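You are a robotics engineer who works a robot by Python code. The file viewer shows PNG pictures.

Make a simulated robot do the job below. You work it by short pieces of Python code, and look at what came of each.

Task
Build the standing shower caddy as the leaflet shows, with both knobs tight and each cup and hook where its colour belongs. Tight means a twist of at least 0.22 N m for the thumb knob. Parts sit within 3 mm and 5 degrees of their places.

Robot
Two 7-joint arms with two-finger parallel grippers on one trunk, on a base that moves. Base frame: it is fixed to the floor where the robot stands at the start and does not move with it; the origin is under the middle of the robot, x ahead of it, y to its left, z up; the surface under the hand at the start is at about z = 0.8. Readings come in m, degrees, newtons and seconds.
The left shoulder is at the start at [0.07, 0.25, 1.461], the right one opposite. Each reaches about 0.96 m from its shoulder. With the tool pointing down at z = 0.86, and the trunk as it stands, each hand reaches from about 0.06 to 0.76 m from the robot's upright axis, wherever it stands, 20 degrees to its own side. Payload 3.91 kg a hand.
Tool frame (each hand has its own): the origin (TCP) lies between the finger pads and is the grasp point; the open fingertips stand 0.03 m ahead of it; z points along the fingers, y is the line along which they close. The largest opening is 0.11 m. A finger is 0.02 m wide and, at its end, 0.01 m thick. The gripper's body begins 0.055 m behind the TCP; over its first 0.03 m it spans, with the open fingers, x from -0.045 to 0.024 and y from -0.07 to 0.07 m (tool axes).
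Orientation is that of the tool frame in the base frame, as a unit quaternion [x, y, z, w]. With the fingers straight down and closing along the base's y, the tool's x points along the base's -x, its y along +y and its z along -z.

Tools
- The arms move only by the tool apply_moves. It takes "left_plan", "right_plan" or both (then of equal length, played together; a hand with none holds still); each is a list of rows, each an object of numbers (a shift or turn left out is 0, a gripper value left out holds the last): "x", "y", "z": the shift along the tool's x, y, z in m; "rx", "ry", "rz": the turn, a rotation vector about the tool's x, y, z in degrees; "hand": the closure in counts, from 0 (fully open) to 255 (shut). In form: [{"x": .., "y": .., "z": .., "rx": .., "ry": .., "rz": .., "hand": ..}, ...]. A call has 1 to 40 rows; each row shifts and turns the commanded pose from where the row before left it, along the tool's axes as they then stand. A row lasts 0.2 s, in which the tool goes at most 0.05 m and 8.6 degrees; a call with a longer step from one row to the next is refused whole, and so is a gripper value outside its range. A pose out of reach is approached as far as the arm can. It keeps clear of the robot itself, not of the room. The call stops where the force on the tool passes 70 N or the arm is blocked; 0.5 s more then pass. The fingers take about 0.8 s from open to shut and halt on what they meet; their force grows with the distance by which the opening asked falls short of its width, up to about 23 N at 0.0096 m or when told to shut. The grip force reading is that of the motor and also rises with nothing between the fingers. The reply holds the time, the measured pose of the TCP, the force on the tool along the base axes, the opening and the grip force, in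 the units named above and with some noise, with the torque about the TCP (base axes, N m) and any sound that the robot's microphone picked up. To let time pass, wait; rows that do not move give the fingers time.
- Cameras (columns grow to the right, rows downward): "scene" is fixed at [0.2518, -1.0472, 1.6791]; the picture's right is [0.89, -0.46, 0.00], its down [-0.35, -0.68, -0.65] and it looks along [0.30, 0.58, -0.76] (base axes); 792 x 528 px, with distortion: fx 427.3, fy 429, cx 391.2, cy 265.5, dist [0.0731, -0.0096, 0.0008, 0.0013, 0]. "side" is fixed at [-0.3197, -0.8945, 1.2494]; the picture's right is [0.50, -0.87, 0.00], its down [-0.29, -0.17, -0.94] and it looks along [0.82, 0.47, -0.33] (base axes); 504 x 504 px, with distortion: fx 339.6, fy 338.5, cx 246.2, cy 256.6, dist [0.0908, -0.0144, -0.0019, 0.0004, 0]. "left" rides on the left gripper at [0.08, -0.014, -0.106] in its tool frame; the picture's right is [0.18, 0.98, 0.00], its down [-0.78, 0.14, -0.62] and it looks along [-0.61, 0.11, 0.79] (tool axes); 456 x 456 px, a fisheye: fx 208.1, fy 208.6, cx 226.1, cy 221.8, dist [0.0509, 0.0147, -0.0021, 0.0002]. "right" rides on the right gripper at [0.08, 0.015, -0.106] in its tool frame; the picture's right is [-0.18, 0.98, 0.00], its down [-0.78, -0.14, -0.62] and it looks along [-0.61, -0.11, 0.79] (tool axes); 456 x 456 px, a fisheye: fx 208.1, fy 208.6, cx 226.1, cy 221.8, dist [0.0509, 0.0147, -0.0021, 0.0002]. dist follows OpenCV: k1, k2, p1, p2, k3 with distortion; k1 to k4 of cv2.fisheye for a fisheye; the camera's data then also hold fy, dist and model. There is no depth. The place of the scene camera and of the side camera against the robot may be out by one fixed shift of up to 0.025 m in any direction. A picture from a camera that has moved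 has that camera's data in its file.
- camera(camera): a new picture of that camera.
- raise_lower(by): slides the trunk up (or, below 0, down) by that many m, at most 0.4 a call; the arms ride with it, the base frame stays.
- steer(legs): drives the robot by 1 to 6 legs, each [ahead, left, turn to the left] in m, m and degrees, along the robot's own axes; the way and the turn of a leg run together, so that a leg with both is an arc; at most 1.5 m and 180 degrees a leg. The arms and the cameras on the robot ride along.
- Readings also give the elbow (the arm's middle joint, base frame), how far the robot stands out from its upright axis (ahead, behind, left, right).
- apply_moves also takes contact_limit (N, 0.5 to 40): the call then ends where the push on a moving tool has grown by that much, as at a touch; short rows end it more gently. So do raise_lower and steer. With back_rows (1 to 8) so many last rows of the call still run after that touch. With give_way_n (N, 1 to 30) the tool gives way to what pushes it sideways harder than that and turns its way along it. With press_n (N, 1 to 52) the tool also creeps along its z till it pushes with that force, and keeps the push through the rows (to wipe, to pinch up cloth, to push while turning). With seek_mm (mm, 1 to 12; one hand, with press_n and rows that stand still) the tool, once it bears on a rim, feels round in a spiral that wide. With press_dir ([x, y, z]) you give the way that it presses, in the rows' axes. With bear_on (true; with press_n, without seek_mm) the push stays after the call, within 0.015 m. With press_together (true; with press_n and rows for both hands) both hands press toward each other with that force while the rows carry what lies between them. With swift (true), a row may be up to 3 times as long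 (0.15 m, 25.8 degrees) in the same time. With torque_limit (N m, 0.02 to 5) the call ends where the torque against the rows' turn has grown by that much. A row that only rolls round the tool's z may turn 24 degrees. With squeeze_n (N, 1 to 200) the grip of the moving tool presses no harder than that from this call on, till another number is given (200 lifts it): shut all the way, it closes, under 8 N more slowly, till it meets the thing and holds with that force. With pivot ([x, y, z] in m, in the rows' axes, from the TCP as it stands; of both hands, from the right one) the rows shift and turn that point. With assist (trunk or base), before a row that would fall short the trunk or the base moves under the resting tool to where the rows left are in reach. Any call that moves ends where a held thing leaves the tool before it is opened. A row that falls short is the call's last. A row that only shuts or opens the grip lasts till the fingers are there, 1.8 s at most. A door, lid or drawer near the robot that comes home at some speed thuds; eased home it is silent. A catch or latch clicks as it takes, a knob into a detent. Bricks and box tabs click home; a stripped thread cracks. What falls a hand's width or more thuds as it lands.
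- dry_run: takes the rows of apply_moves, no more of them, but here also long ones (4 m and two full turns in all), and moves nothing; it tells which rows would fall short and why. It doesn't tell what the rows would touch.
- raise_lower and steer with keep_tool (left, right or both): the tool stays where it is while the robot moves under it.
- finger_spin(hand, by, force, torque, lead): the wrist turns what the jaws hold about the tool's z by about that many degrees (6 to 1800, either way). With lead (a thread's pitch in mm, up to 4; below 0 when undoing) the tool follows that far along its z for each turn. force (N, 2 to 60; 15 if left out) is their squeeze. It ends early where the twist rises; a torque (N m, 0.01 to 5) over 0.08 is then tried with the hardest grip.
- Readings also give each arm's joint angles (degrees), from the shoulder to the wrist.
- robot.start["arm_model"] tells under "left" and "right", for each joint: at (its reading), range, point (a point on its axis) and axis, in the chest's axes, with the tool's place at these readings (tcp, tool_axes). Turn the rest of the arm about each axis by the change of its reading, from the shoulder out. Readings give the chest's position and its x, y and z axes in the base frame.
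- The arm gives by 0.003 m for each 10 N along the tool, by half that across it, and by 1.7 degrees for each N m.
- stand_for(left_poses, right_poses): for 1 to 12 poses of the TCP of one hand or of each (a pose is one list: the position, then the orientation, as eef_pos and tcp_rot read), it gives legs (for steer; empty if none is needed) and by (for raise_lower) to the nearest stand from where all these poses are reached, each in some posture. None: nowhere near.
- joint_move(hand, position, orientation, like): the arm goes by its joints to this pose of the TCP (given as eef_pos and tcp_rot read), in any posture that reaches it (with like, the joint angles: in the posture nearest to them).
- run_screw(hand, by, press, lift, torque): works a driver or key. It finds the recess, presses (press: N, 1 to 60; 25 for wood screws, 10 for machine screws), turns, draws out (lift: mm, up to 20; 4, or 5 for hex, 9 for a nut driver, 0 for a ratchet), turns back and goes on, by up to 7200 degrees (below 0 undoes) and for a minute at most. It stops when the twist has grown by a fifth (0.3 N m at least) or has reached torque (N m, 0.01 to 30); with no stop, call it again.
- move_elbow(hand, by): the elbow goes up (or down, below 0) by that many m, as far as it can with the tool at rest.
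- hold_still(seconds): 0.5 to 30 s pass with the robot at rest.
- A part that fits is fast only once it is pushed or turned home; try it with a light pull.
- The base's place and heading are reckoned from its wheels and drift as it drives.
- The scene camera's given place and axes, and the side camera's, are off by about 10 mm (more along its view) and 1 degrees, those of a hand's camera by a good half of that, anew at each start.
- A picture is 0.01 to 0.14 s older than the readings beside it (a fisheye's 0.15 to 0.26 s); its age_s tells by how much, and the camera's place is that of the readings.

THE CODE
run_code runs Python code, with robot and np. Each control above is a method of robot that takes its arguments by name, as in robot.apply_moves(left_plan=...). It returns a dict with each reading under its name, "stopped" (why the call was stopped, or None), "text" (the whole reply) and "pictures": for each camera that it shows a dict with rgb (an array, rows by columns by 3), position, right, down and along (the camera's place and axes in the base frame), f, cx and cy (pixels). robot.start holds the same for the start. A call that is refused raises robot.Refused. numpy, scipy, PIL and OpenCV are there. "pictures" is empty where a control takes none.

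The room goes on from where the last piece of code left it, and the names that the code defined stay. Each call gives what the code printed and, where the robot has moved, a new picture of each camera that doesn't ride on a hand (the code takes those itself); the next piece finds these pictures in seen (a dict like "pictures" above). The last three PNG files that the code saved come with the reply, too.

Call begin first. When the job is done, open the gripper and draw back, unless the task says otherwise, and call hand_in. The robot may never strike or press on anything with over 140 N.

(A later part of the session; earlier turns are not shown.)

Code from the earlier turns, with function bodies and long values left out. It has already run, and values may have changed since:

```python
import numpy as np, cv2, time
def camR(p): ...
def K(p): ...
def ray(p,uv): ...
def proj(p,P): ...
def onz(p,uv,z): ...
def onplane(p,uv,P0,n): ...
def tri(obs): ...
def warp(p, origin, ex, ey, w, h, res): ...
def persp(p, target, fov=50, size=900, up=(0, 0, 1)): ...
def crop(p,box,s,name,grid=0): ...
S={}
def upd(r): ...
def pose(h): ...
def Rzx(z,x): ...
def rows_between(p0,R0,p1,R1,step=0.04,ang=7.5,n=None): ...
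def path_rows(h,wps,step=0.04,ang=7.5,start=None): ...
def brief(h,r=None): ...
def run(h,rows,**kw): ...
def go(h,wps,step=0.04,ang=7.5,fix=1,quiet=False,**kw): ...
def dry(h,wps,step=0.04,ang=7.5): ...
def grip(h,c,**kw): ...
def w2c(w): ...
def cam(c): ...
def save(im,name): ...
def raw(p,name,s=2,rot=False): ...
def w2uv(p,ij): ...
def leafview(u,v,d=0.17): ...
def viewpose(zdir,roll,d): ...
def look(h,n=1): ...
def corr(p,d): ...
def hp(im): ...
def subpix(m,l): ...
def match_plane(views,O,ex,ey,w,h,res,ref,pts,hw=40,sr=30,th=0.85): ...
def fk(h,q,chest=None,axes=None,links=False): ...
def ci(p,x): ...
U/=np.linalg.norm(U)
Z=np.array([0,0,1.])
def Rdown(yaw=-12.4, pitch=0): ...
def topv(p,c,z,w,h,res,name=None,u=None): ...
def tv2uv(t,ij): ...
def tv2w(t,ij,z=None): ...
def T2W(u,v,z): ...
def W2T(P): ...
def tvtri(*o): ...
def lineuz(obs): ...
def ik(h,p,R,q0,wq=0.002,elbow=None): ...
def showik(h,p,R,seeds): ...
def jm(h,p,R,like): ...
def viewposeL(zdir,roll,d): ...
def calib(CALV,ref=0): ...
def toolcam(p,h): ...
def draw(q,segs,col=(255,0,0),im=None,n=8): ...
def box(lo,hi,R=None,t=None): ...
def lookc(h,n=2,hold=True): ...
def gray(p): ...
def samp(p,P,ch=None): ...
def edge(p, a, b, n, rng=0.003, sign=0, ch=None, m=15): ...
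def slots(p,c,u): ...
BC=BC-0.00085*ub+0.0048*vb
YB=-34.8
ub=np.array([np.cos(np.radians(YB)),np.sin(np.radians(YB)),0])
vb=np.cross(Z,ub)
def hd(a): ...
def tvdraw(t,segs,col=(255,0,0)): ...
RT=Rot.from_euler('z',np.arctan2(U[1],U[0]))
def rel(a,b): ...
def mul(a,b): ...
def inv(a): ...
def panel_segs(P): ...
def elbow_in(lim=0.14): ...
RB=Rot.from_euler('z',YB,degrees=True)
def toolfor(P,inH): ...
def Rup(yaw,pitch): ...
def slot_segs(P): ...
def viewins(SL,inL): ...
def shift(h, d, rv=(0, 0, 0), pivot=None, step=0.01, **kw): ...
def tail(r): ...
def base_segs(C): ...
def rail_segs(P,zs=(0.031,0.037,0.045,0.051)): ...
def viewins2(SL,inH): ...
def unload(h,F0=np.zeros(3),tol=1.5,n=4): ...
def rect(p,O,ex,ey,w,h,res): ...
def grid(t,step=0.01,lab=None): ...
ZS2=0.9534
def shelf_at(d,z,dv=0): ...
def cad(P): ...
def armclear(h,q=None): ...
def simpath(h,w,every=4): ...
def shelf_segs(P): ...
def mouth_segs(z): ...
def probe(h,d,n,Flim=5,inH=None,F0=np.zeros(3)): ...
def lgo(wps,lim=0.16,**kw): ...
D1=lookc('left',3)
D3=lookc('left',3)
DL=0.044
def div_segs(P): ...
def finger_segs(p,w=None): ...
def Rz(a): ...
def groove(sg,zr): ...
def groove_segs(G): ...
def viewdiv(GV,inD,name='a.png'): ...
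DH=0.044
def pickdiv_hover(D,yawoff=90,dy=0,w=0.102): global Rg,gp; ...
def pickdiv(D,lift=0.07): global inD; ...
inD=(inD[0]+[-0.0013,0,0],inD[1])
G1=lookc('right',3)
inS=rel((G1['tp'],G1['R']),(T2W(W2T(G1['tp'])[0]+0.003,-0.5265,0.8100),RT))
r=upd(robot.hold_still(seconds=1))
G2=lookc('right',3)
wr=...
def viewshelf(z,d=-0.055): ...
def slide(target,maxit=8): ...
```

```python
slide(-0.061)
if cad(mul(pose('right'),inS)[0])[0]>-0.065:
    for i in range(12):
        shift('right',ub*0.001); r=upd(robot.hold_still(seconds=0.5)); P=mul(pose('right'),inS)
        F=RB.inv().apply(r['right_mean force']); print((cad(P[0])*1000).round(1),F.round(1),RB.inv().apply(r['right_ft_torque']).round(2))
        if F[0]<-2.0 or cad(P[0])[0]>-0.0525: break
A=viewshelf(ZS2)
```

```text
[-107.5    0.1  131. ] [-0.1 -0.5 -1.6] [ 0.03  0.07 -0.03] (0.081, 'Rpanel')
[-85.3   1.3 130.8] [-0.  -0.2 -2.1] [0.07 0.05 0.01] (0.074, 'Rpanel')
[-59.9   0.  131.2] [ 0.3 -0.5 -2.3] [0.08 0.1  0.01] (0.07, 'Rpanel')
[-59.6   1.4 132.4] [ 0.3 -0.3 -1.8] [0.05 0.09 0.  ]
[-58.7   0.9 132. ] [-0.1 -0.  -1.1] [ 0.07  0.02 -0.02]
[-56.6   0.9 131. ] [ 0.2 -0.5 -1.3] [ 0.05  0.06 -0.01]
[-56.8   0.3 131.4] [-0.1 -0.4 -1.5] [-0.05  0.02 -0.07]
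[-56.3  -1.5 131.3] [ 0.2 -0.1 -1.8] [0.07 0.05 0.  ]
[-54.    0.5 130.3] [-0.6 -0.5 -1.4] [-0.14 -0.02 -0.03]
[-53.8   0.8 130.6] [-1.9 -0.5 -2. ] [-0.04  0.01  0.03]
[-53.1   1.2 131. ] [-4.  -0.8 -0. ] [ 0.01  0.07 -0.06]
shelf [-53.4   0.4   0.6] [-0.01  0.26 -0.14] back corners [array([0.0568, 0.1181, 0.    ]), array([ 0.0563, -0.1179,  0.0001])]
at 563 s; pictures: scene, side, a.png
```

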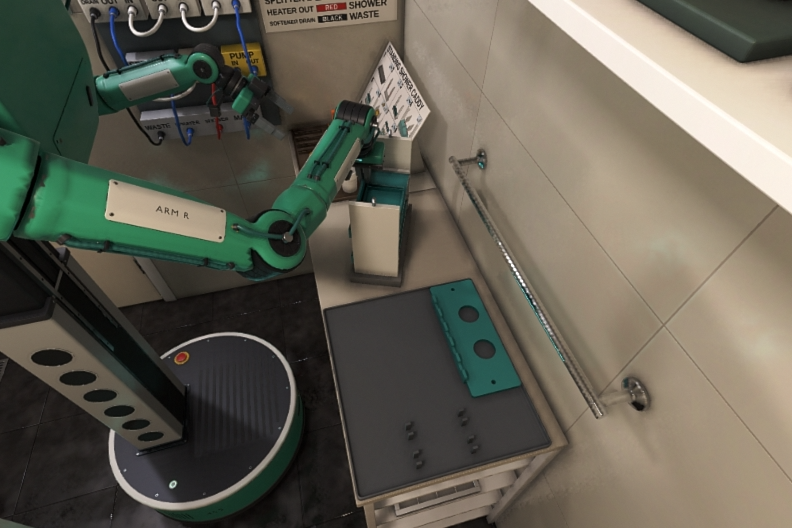

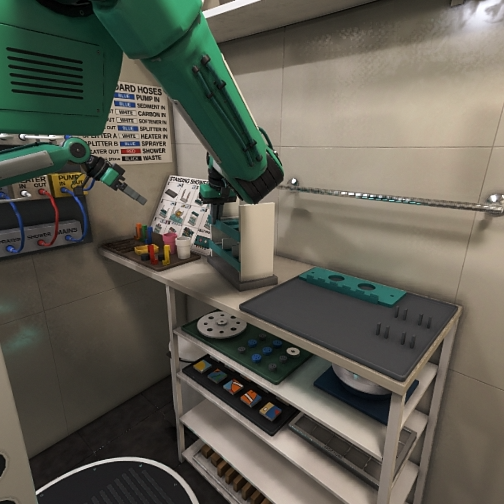

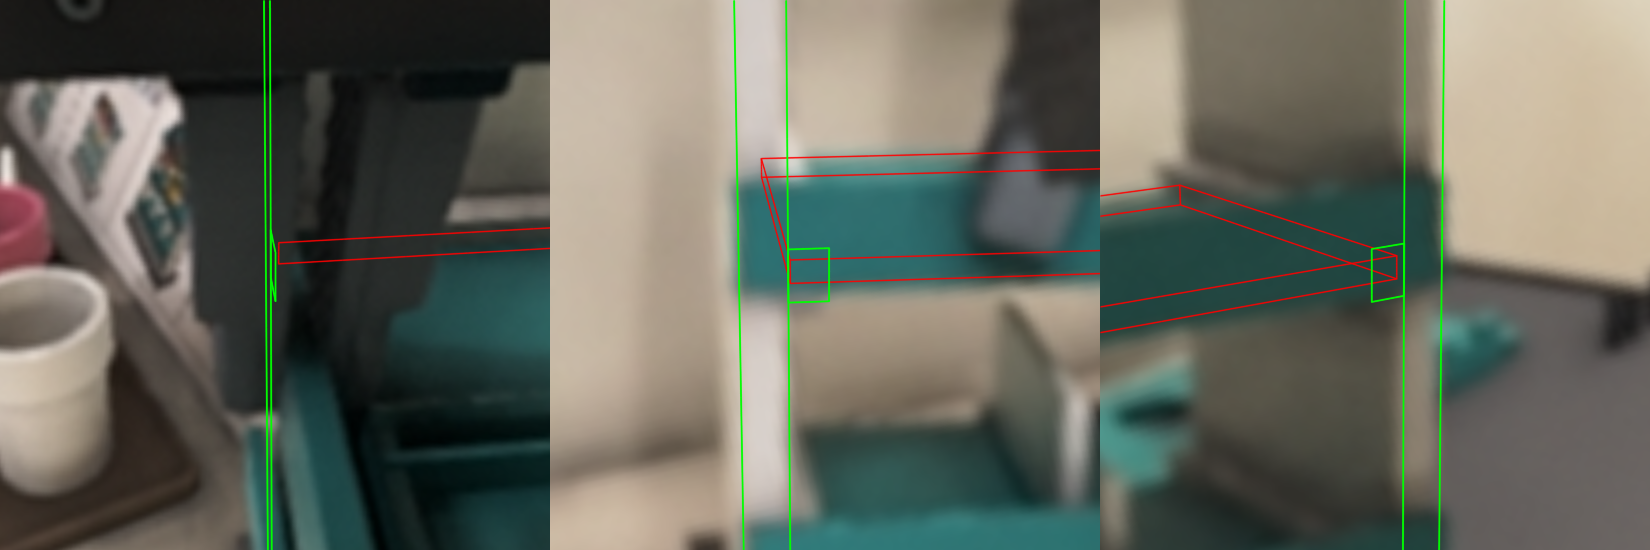

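```python
shift('right',-ub*0.0006-Z*0.0003)
grip('right',w2c(0.024))
shift('right',Z*0.035,step=0.012)
shift('right',-ub*0.11+Z*0.01,step=0.025)
go('right',[(T2W(0.44,-0.25,1.05),Rdown(70,10)),(T2W(0.48,-0.56,1.02),Rdown(30,5))],fix=0); print(S['right_joint angles'],W2T(S['right_elbow']))
lgo([(T2W(0.53,0.10,1.0),Rdown(-20,25)),(T2W(0.60,0.17,0.93),Rdown(-22,0))])
E1=lookc('left',3)
e1=topv(E1,T2W(0.56,0.19,0),0.825,0.14,0.14,1/5000)
lgo([(T2W(0.62,0.22,0.93),Rdown(-22,0))])
E2=lookc('left',3)
e2=topv(E2,T2W(0.56,0.19,0),0.825,0.14,0.14,1/5000)
save(np.hstack([e1['rgb'],e2['rgb']]),'a.png'); print(W2T(E1['position']),W2T(E2['position']))
```

```text
right t 570.8 pos [ 0.3488 -0.6527  1.0182] z [ 0.079  0.044 -0.996] x [-0.864 -0.495 -0.091] F [-0.3, 0.4, -0.1] T [-0.01, 0.02, -0.01] w 0.0245 gf 0.1 stopped None
[25.4, 54.6, -48.7, 118.3, 53.0, -85.5, 8.0] [ 0.2147 -0.848   1.2183]
elbow [0.094 0.16  1.081] -> [0.103 0.07  1.04 ]
L [0.5998 0.1716 0.9294] [17.5, 21.4, 4.0, 79.3, 19.4, -98.8, -17.3] [0.233 0.117 1.085] None
L [0.6202 0.2193 0.9284] [22.2, 24.3, 4.6, 70.4, 20.8, -95.8, -21.5] [0.259 0.133 1.099] None
[0.5249 0.1766 1.0256] [0.5462 0.2233 1.0251]
at 577 s; pictures: scene, side, a.png
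```

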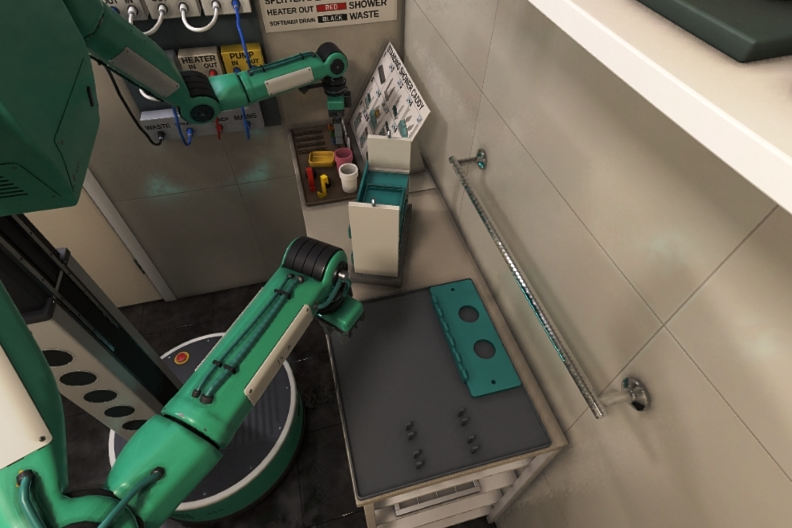

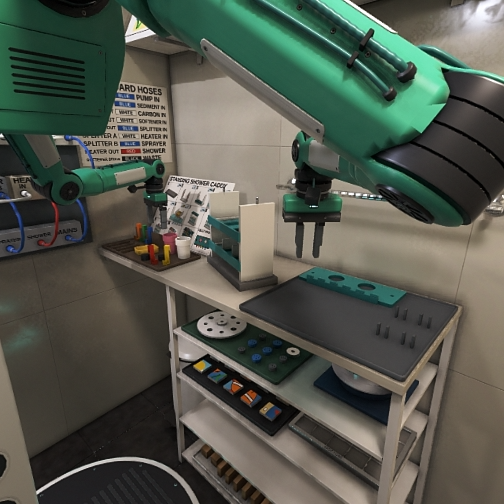

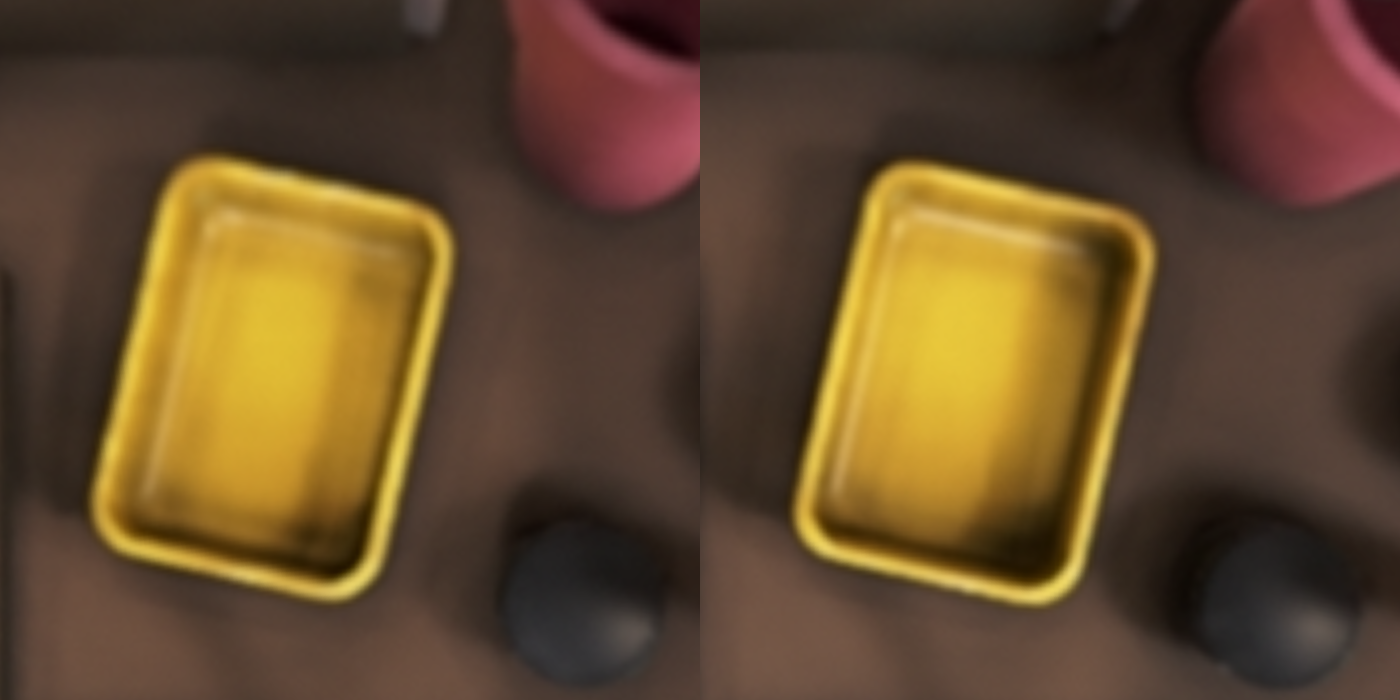

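```python
def fitrect(t,mask):
    cs,_=cv2.findContours(mask.astype(np.uint8),cv2.RETR_EXTERNAL,cv2.CHAIN_APPROX_NONE); c=max(cs,key=cv2.contourArea)
    b=cv2.boxPoints(cv2.minAreaRect(c)); P=np.array([tv2w(t,x) for x in b]); e1_=P[1]-P[0]; e2_=P[2]-P[1]
    if np.linalg.norm(e1_)<np.linalg.norm(e2_): e1_,e2_=e2_,e1_
    if e1_@U<0: e1_=-e1_
    return P.mean(0),np.degrees(np.arctan2(e1_[1],e1_[0])),np.linalg.norm(e1_),np.linalg.norm(e2_)
def ymask(im): im=im.astype(float); return (im[...,1]-im[...,2]>55)&(im[...,0]>110)
for z in (0.825,0.828):
  res_=[]
  for p in (E1,E2,D1,D3):
    t=topv(p,T2W(0.555,0.205,0),z,0.12,0.12,1/5000); c,a,l,w_=fitrect(t,ymask(t['rgb'])); print(z,W2T(c),round(a,2),round(l,4),round(w_,4)); res_.append((c,a))
cS=np.mean([x[0] for x in res_],0); aS=np.mean([x[1] for x in res_])
```

```text
0.825 [0.5543 0.2055 0.825 ] -25.28 0.0824 0.0608
0.825 [0.5534 0.2052 0.825 ] -25.5 0.0821 0.0599
0.825 [0.5536 0.2043 0.825 ] -25.91 0.0823 0.0603
0.825 [0.553  0.2045 0.825 ] -25.7 0.0821 0.0591
0.828 [0.5539 0.2051 0.828 ] -25.38 0.0812 0.0598
0.828 [0.5533 0.2055 0.828 ] -25.52 0.0809 0.059
0.828 [0.5535 0.2046 0.828 ] -25.98 0.0812 0.0596
0.828 [0.5523 0.2056 0.828 ] -25.41 0.081 0.0583
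at 577 s; pictures: none, as the robot has not moved
```

```python
DS=(np.array([cS[0],cS[1],0.805]),Rz(aS))
grip('left',w2c(0.076))
gp=np.array([cS[0],cS[1],0.817+0.03])
go('left',[(gp+Z*0.04,Rdown(aS))],step=0.02)
r=shift('left',[0,0,gp[2]-pose('left')[0][2]],step=0.005,contact_limit=3); brief('left')
assert not r['stopped']
grip('left',255,squeeze_n=12); brief('left')
G=lookc('left',3); inDS=rel((G['tp'],G['R']),DS); print(inDS[0],np.degrees(inDS[1].as_rotvec()))
shift('left',[0,0,0.07],step=0.008,contact_limit=4); brief('left')
def dish_segs(P): return box([-0.040,-0.029,0.023],[0.040,0.029,0.023],P[1],P[0])
p=lookc('left',3); inDS=(inDS[0]*[1,0,1],inDS[1]); P=mul((p['tp'],p['R']),inDS)
q=persp(p,P[0]+Z*0.02,55,800,up=-p['R'].apply([1,0,0])); save(draw(q,dish_segs(P)),'a.png')
```

```text
left t 580.2 pos [0.5864 0.0812 0.8885] z [ 0.001 -0.004 -1.   ] x [-0.905  0.425 -0.003] F [0.0, -0.2, -0.8] T [0.0, 0.0, 0.05] w 0.076 gf 0.0 stopped None
left t 582.4 pos [0.583  0.082  0.8485] z [ 0.001 -0.004 -1.   ] x [-0.905  0.425 -0.003] F [-0.4, -0.1, 0.5] T [0.0, -0.01, 0.01] w 0.076 gf 0.1 stopped None
left t 583.8 pos [0.5843 0.0805 0.8492] z [-0.003 -0.003 -1.   ] x [-0.904  0.427  0.001] F [-0.6, 0.6, -0.1] T [0.02, -0.03, 0.0] w 0.0574 gf 11.1 stopped None
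[0.0005 0.0006 0.0437] [ -0.5019 179.9386  -0.4   ]
left t 587.5 pos [0.5845 0.0811 0.9191] z [-0.001 -0.006 -1.   ] x [-0.904  0.427 -0.001] F [0.0, 0.5, -0.9] T [-0.05, 0.01, 0.02] w 0.0574 gf 10.8 stopped None
at 588 s; pictures: scene, side, a.png
```

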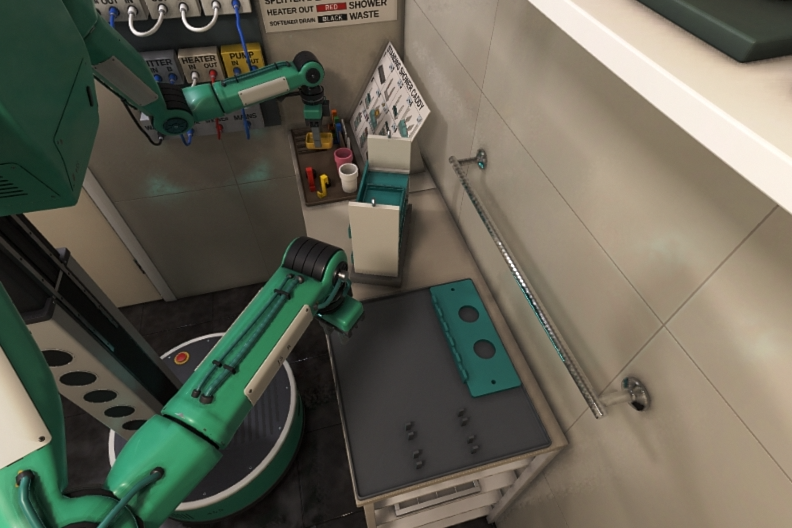

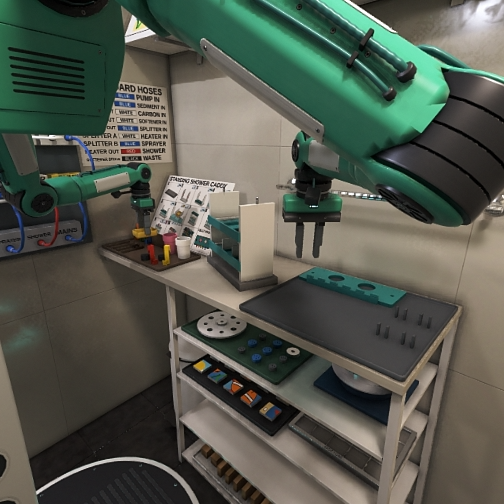

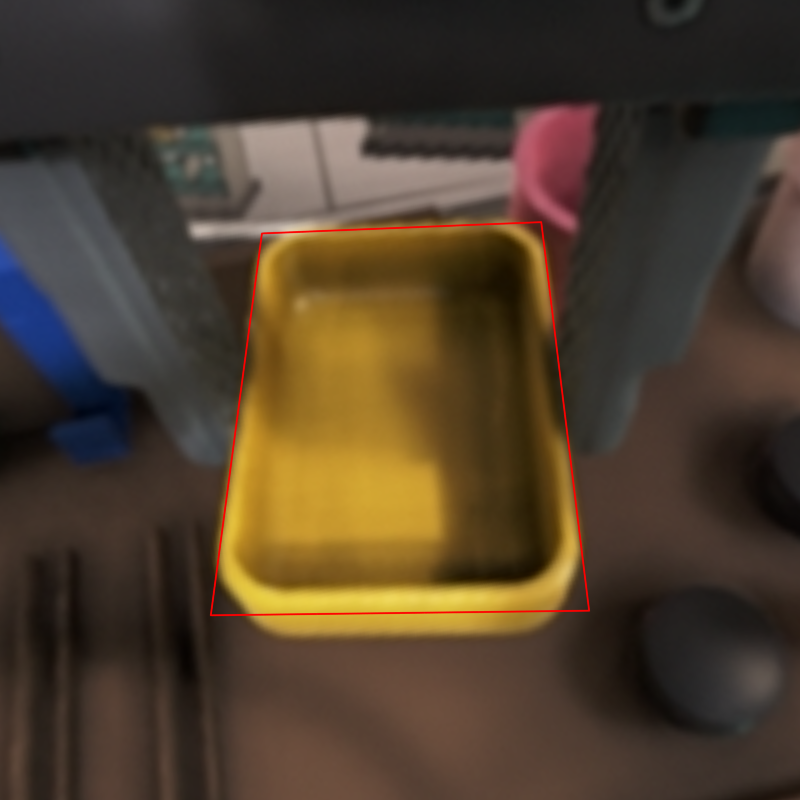

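```python
ZP2=0.9565; ZR2=0.9652
FC=np.array([BC[0],BC[1],ZP2])+ub*0.001
tg=toolfor((FC+Z*0.045,RB),inDS)
lgo([(T2W(0.55,0.15,1.0),None),(T2W(0.53,0.0,1.05),Rdown(YB)),(tg[0]-ub*0.13,tg[1])],lim=0.14)
go('left',[tg],step=0.025,contact_limit=5); print(armclear('left'),W2T(S['left_elbow']))
def frame_segs(c,z): 
    c=np.array([c[0],c[1],z]); return box([-0.045,-0.0352,0],[0.045,0.0352,0],RB,c)+box([-0.045,0.038,0],[0.045,0.046,0],RB,c)+box([-0.045,-0.046,0],[0.045,-0.038,0],RB,c)
def viewdish():
    p=lookc('left',4); P=mul((p['tp'],p['R']),inDS); rr=rel((FC,RB),P); print('dish',(rr[0]*1000).round(1),np.degrees(rr[1].as_rotvec()).round(2))
    q=persp(p,FC+Z*0.01,55,900,up=ub); q['rgb']=(255*(q['rgb']/255.)**0.7).astype(np.uint8)
    save(draw(q,frame_segs(FC,ZR2),(255,255,0),draw(q,dish_segs(P))),'a.png')
viewdish()
```

```text
elbow [0.221 0.15  1.095] -> [0.221 0.15  1.095]
elbow [0.322 0.151 1.15 ] -> [0.295 0.111 1.111]
L [ 0.5418 -0.1415  1.0454] [29.0, 22.4, -40.4, 107.0, 38.1, -112.1, 25.5] [0.295 0.111 1.111] None
left t 599.7 pos [ 0.6059 -0.3268  1.0456] z [-0.001 -0.004 -1.   ] x [-0.827  0.562 -0.001] F [0.6, 0.9, 0.0] T [-0.02, 0.0, -0.01] w 0.0574 gf 11.3 stopped None
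{'fore': (0.131, 'Lpanel'), 'wrist': (0.135, 'Lstud'), 'elbow': (0.23, 'Lpanel')} [0.3922 0.0638 1.1757]
dish [ 1.3  2.6 44.2] [-0.02 -0.09  0.25]
at 600 s; pictures: scene, side, a.png
```

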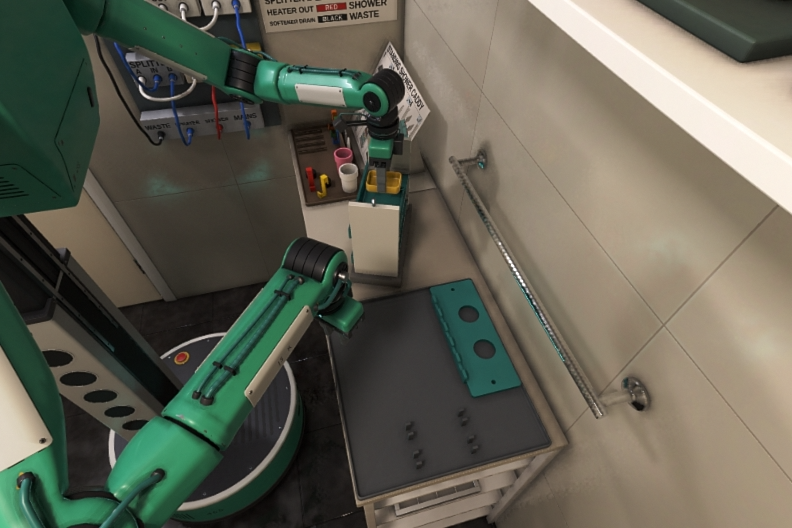

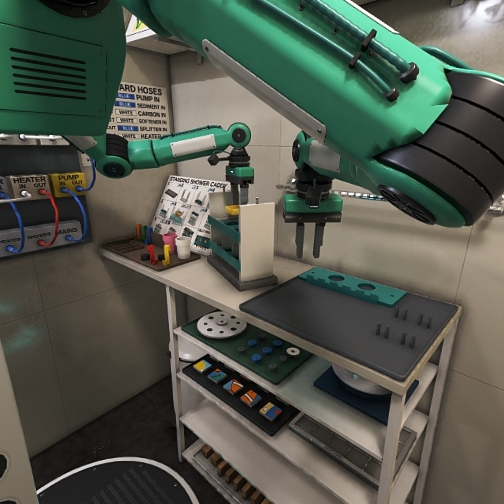

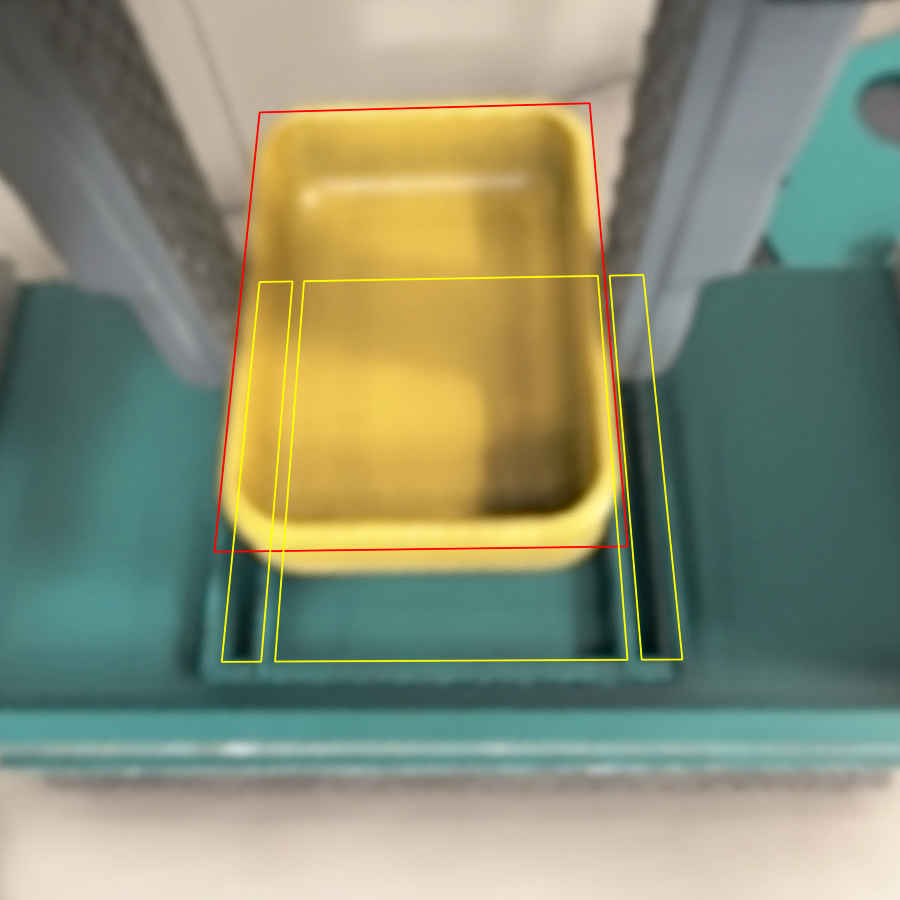

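```python
shift('left',RB.apply([-0.001,-0.001,-0.034]))
r=shift('left',[0,0,-0.016],step=0.002,contact_limit=2.5); brief('left')
p=lookc('left',1); print((rel((FC,RB),mul((p['tp'],p['R']),inDS))[0]*1000).round(1))
grip('left',w2c(0.068))
shift('left',Z*0.05,step=0.012)
grip('left',0,squeeze_n=200)
go('left',[(FC+ub*0.06+Z*0.125,Rdown(YB))],fix=0)
p=lookc('left',4); E3=p
t=topv(p,FC,ZR2,0.14,0.14,1/6000,u=ub); t['rgb']=(255*(t['rgb']/255.)**0.7).astype(np.uint8)
t2=topv(p,FC,ZP2+0.023,0.14,0.14,1/5000,u=ub); c,a,l,w_=fitrect(t2,ymask(t2['rgb'])); print((cad(c)*1000).round(1),a-YB,l,w_,cad(p['position']))
save(tvdraw(t,frame_segs(FC,ZR2),(255,255,0)),'a.png')
```

```text
STOPPED: stopped in row 8 (left hand): the force on the tool changed by as much as was asked; the commanded pose now lies on the row's line, as far along as the tool got
left t 603.6 pos [ 0.6056 -0.3275  0.9984] z [-0.001 -0.004 -1.   ] x [-0.827  0.562 -0.001] F [-0.3, -0.6, -0.3] T [0.02, -0.03, 0.0] w 0.0574 gf 10.9 stopped stopped in row 8 (left hand): the force on the tool changed by as much as was asked; the commanded pose now lies on the row's line, as far along as the tool got
[-1.7  0.8 -0.1]
left t 607.8 pos [ 0.6541 -0.3599  1.0828] z [ 0.003 -0.005 -1.   ] x [-0.824  0.567 -0.005] F [-0.6, 0.6, 0.3] T [0.01, -0.01, -0.02] w 0.1097 gf 0.0 stopped None
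[  0.8   0.3 156.5] 0.27678839891613904 0.08016814126247895 0.05880993613053009 [-0.0141 -0.0082  0.3545]
at 608 s; pictures: scene, side, a.png
```

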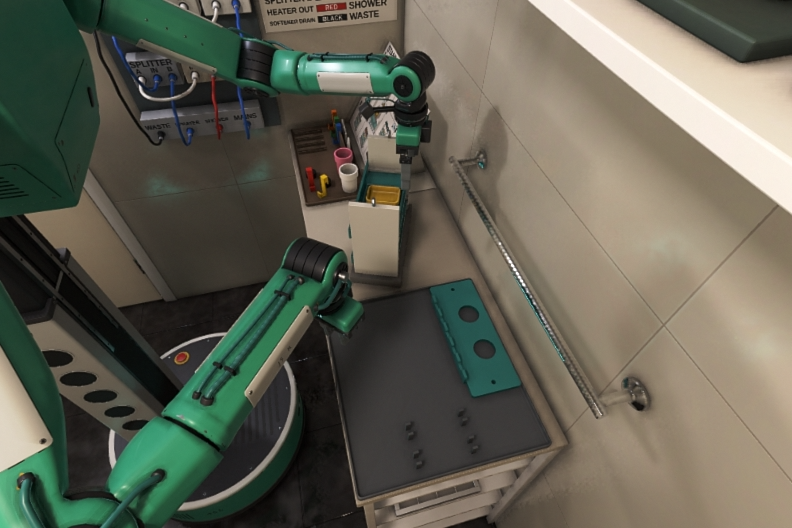

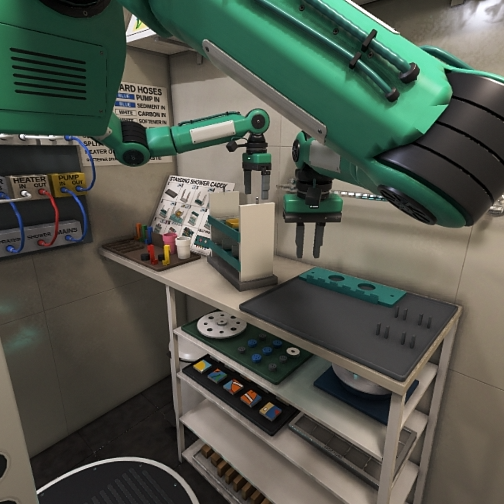

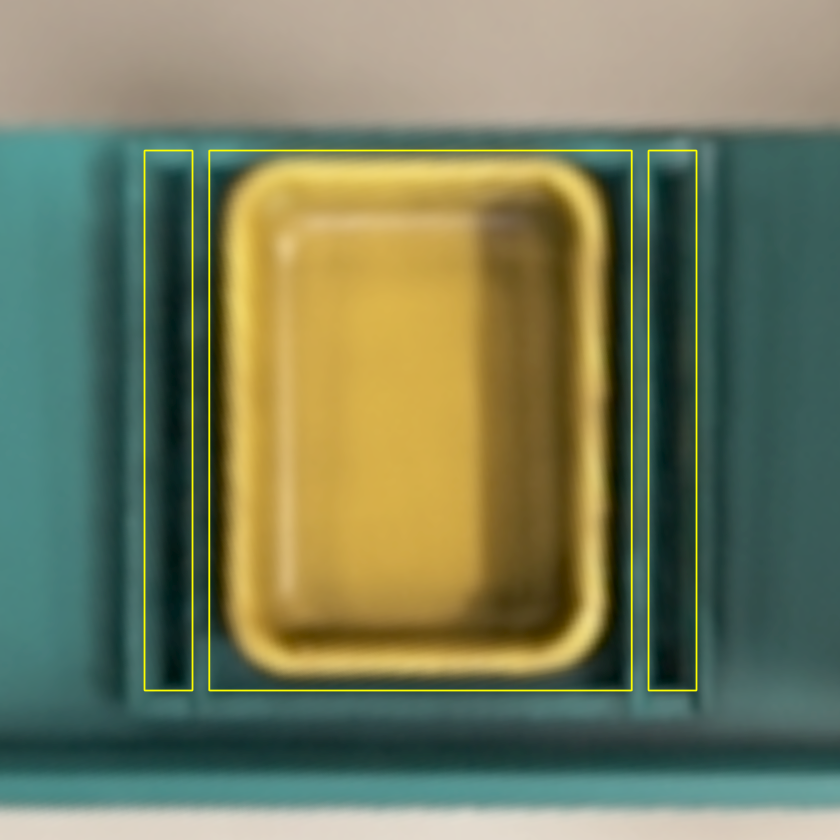

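```python
lgo([(T2W(0.62,-0.13,1.13),Rdown(YB)),(T2W(0.60,0.04,1.10),Rdown(-20)),(T2W(0.66,0.10,0.98),Rdown(-12.4))],lim=0.14)
C1=lookc('left',3)
lgo([(T2W(0.70,0.19,0.97),Rdown(-12.4))],lim=0.15)
C2=lookc('left',3)
c1=topv(C1,T2W(0.62,0.14,0),0.88,0.26,0.12,1/5000); c2=topv(C2,T2W(0.62,0.14,0),0.88,0.26,0.12,1/5000)
save(np.vstack([c1['rgb'],c2['rgb']]),'a.png'); print(W2T(C1['position']),W2T(C2['position']))
```

```text
elbow [0.396 0.163 1.239] -> [0.388 0.143 1.206]
elbow [0.299 0.262 1.245] -> [0.296 0.244 1.216]
elbow [0.306 0.219 1.193] -> [0.295 0.186 1.154]
L [0.6598 0.1002 0.9812] [32.5, 33.8, -28.6, 77.4, 42.0, -95.2, 15.6] [0.295 0.186 1.154] None
elbow [0.326 0.188 1.182] -> [0.332 0.126 1.144]
L [0.7005 0.1876 0.9693] [35.7, 23.2, -4.3, 59.2, 21.4, -95.4, -8.2] [0.332 0.126 1.144] None
[0.5853 0.0913 1.0777] [0.6266 0.1785 1.0651]
at 620 s; pictures: scene, side, a.png
```

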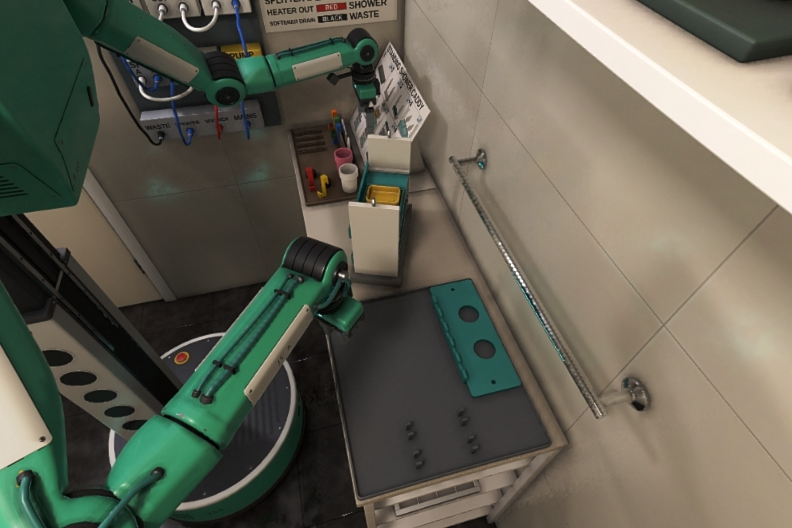

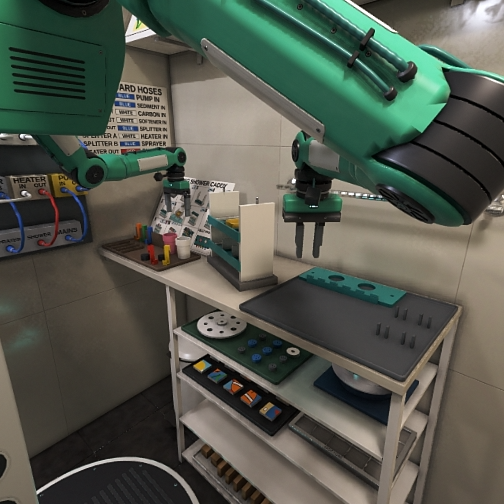

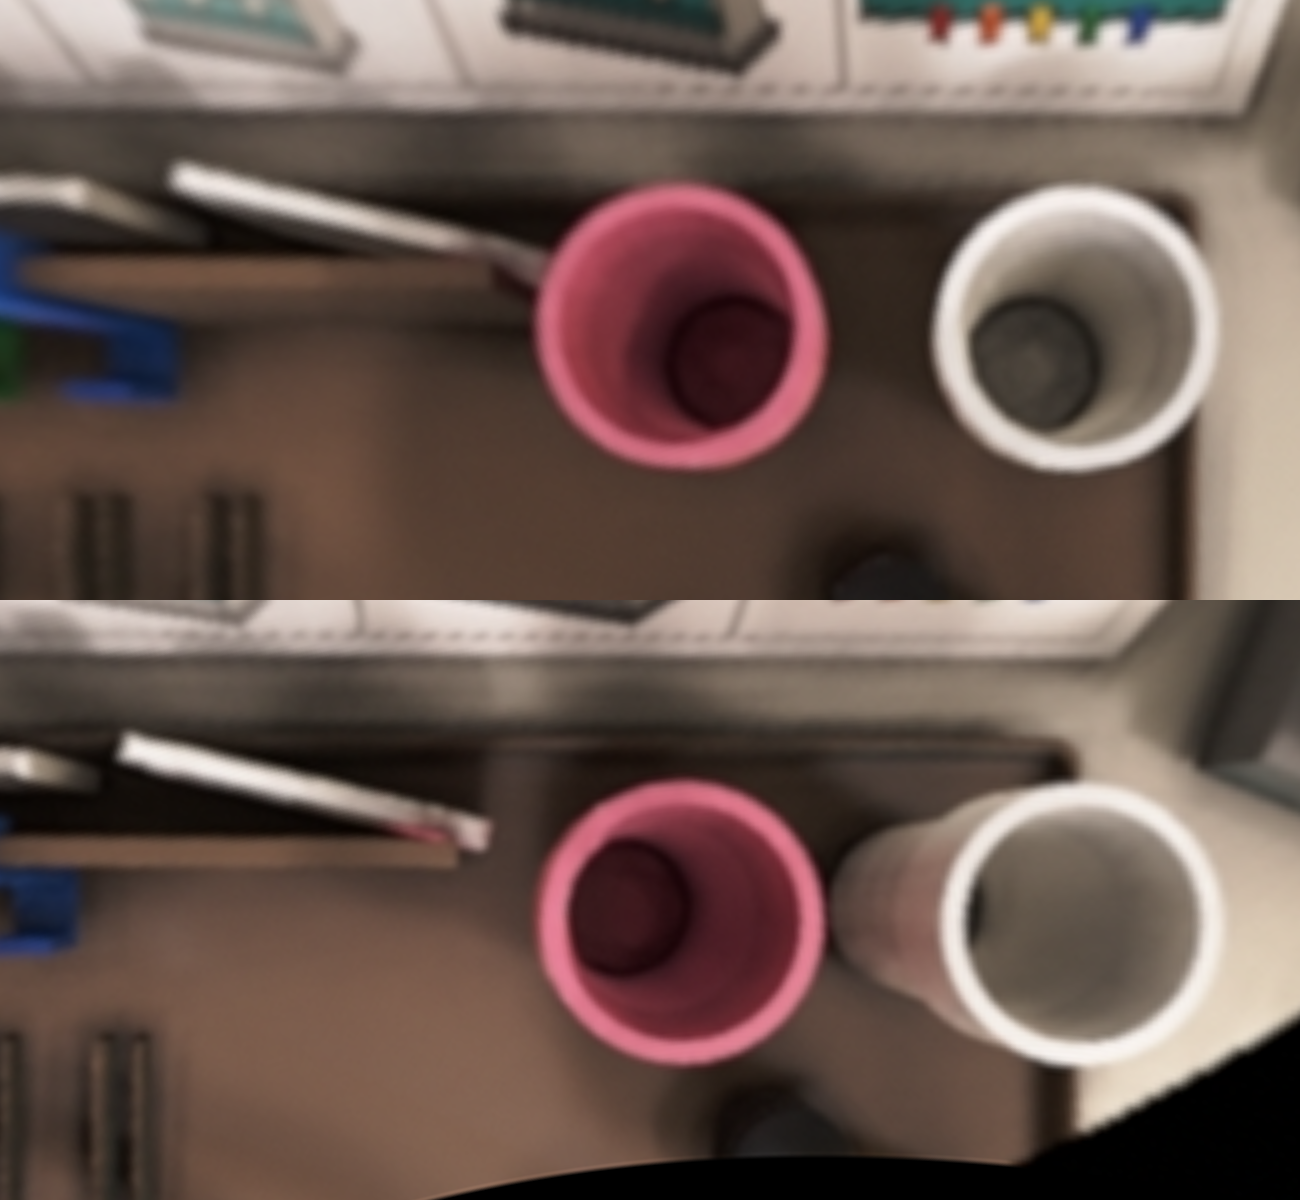

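```python
cupP=T2W(0.615,0.1336,0.805); cupW=T2W(0.615,0.0545,0.805)
lgo([(T2W(0.64,0.15,0.95),Rdown(30)),(cupP+Z*0.135,Rdown(77.6))],lim=0.15)
grip('left',w2c(0.074))
go('left',[(cupP+Z*0.12,Rdown(77.6))],quiet=True)
r=shift('left',[0,0,0.888-pose('left')[0][2]],step=0.005,contact_limit=3); brief('left')
assert not r['stopped']
grip('left',255,squeeze_n=10); brief('left')
shift('left',Z*0.015,step=0.005,contact_limit=3)
shift('left',T2W(-0.03,0,0.0),step=0.01,contact_limit=3)
shift('left',T2W(-0.025,0.08,0.0),step=0.01,contact_limit=3)
r=shift('left',[0,0,-0.02],step=0.002,contact_limit=2.5); brief('left')
grip('left',w2c(0.074)); cupP=pose('left')[0]*[1,1,0]+Z*0.805; print(W2T(cupP))
shift('left',Z*0.05,step=0.015)
grip('left',w2c(0.097),squeeze_n=200)
Dd=(T2W(0.6441,0.2138,0.805),Rz(64.2))
lgo([(T2W(0.61,0.21,0.95),Rdown(25)),(Dd[0]+Z*0.14,Rdown(-25.8))],lim=0.15)
p=lookc('left',3); t=topv(p,Dd[0],0.849,0.2,0.1,1/5000); t['rgb']=(255*(t['rgb']/255.)**0.7).astype(np.uint8)
save(tvdraw(t,box([-DL,-0.003,DH],[DL,0.003,DH],Dd[1],Dd[0])),'a.png'); print(W2T(p['position']))
```

```text
L [0.6152 0.1352 0.9395] [22.0, 6.3, 17.5, 79.8, -0.7, -102.9, 71.4] [0.265 0.017 1.074] None
left t 626.9 pos [ 0.6301 -0.0033  0.8874] z [ 0.     0.003 -1.   ] x [-0.208 -0.978 -0.003] F [0.5, 0.2, -0.1] T [0.02, 0.03, 0.02] w 0.0738 gf 0.1 stopped None
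left t 628.4 pos [ 0.63   -0.0035  0.8875] z [ 0.003 -0.    -1.   ] x [-0.211 -0.977 -0.   ] F [-1.3, -0.6, 0.2] T [-0.01, 0.02, 0.01] w 0.0554 gf 8.5 stopped None
STOPPED: stopped in row 11 (left hand): the force on the tool changed by as much as was asked; the commanded pose now lies on the row's line, as far along as the tool got
left t 637.5 pos [0.5941 0.0877 0.8869] z [ 0.004  0.001 -1.   ] x [-0.209 -0.978 -0.002] F [-0.1, 0.7, -0.9] T [-0.02, 0.0, -0.01] w 0.0554 gf 8.2 stopped stopped in row 11 (left hand): the force on the tool changed by as much as was asked; the commanded pose now lies on the row's line, as far along as the tool got
[0.5614 0.2133 0.805 ]
elbow [0.273 0.159 1.124] -> [0.284 0.115 1.108]
L [0.6437 0.212  0.9429] [26.4, 20.6, 8.1, 67.8, 15.2, -97.3, -28.3] [0.284 0.115 1.108] None
[0.5699 0.2226 1.0392]
at 646 s; pictures: scene, side, a.png
```

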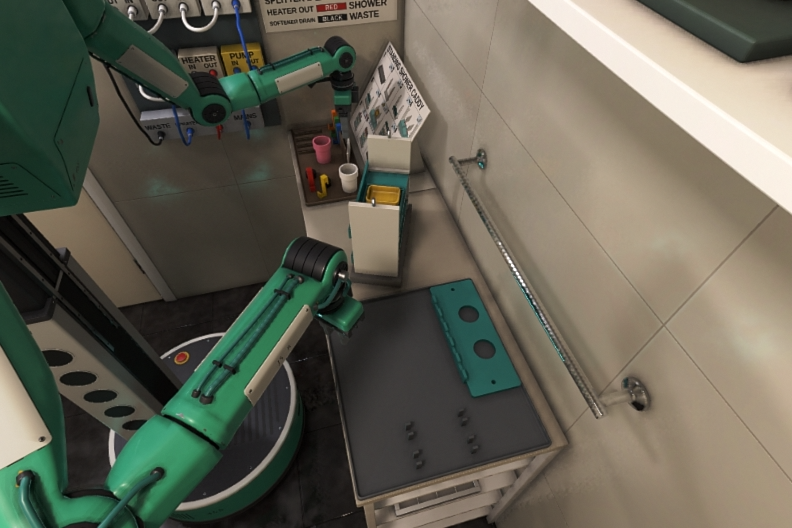

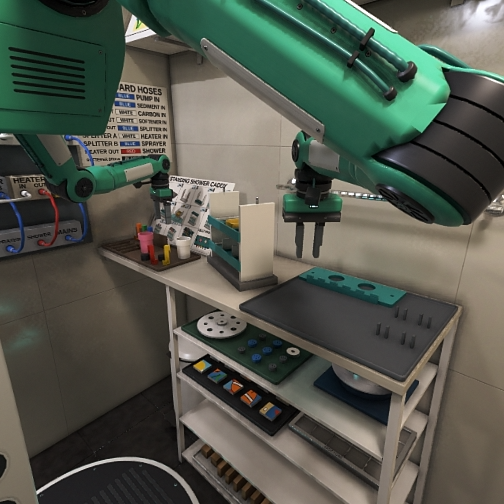

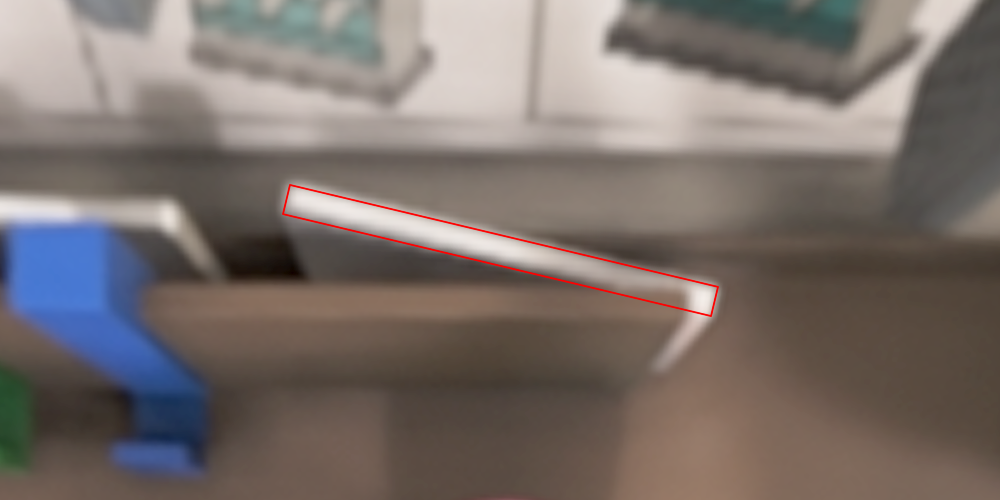

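```python
p=pickdiv_hover(Dd,yawoff=-90,dy=-0.002,w=0.097)
```

```text
left t 648.3 pos [0.6769 0.07   0.8957] z [-0.007 -0.003 -1.   ] x [-0.901  0.435  0.005] F [0.6, -0.7, 0.0] T [0.01, -0.01, 0.0] w 0.0975 gf 0.0 stopped None
[ 0.0009 -0.0024  0.0912] [0.2918 0.1105 1.1055]
at 649 s; pictures: scene, side, a.png
```

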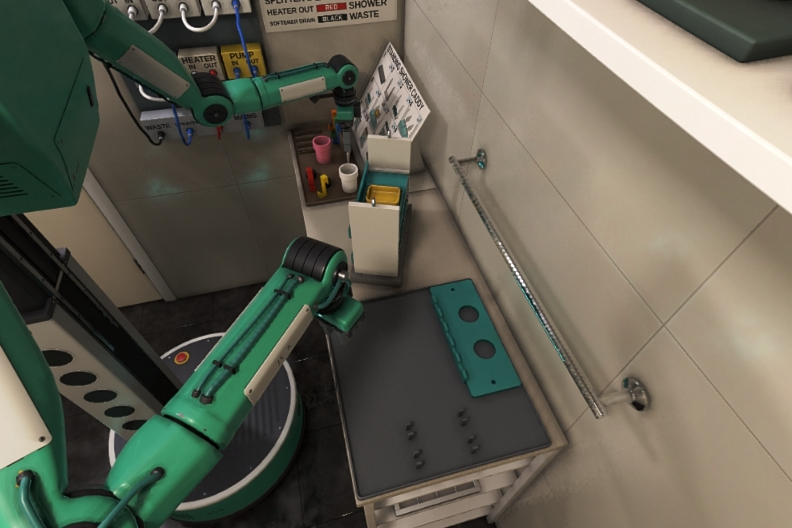

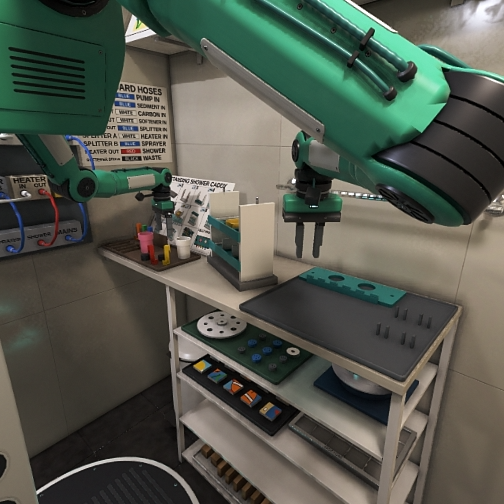

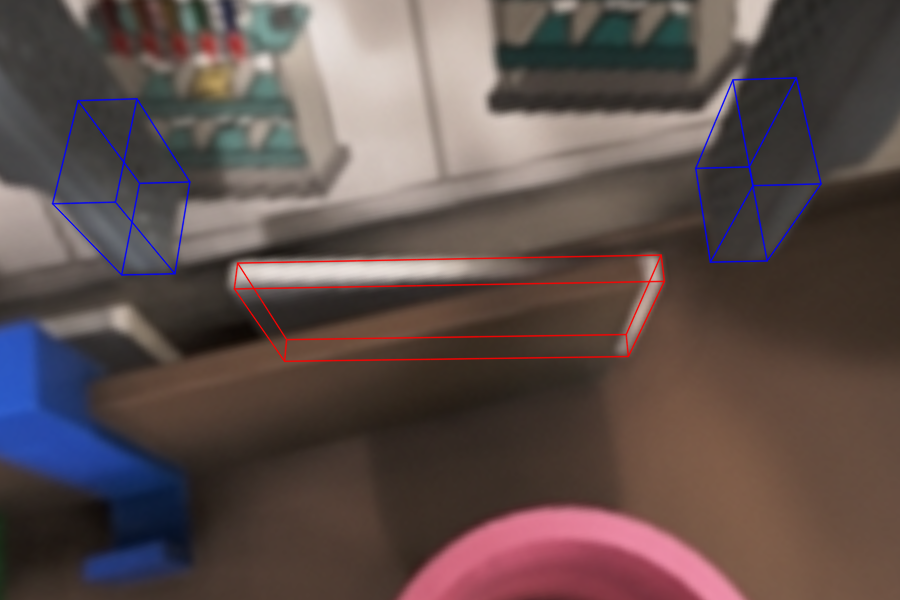

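```python
ok=pickdiv(Dd,0.09)
assert ok and 0.084<S['left_width']<0.09
GV=groove(1,ZR2); GVr=(GV[0],RB*Rz(180))
tg=toolfor((GV[0]+Z*0.02,GVr[1]),inD)
w=[(T2W(0.58,0.15,0.965),Rdown(0)),(T2W(0.52,0.0,0.965),Rdown(35)),(T2W(0.51,-0.12,0.97),tg[1]),(tg[0]-ub*0.16+Z*0.02,tg[1]),(tg[0]+Z*0.02,tg[1]),tg]
simpath('left',w,4); r=dry('left',w)
```

```text
left t 651.2 pos [0.6781 0.071  0.8629] z [-0.004 -0.001 -1.   ] x [-0.901  0.435  0.003] F [0.3, 0.0, 0.0] T [-0.01, 0.02, 0.02] w 0.0975 gf 0.0 stopped None
left t 652.1 pos [0.678  0.0709 0.8629] z [-0.003  0.003 -1.   ] x [-0.902  0.431  0.004] F [0.2, 0.0, -0.1] T [0.04, -0.01, 0.01] w 0.0874 gf 23.9 stopped None
[ 0.0017 -0.      0.0576] [126.8685 127.4582   0.3948]
left t 656.6 pos [0.6764 0.0686 0.9522] z [-0.007  0.006 -1.   ] x [-0.903  0.429  0.009] F [-0.3, -0.2, -0.4] T [0.0, 0.0, 0.03] w 0.0874 gf 23.2 stopped None
[  24.   19.    9.   73.   13. -101.  -20.] 0.0 [[0.28, 0.1, 1.09], [0.63, 0.2, 1.15]] (0.198, 'Lpanel')
[  15.    8.   14.   93.    4. -109.    5.] 0.0 [[0.22, 0.03, 1.05], [0.57, 0.12, 1.16]] (0.152, 'Lpanel')
[   8.   -9.   12.  105.  -11. -111.   33.] 0.0 [[0.18, -0.09, 1.04], [0.52, -0.0, 1.16]] (0.115, 'Lpanel')
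[   6.  -22.    5.  106.  -23. -108.   57.] 0.0 [[0.16, -0.18, 1.06], [0.51, -0.12, 1.16]] (0.121, 'Lpanel')
[  17.  -22.    7.  106.  -26. -114.   54.] 17.8 [[0.23, -0.18, 1.08], [0.55, -0.11, 1.24]] (0.154, 'Lpanel')
[  33.  -22.   10.   79.  -25. -109.   63.] 0.0 [[0.32, -0.17, 1.13], [0.68, -0.15, 1.23]] (0.11, 'Lstud')
every row is in reach
at 657 s; pictures: scene, side, a.png
```

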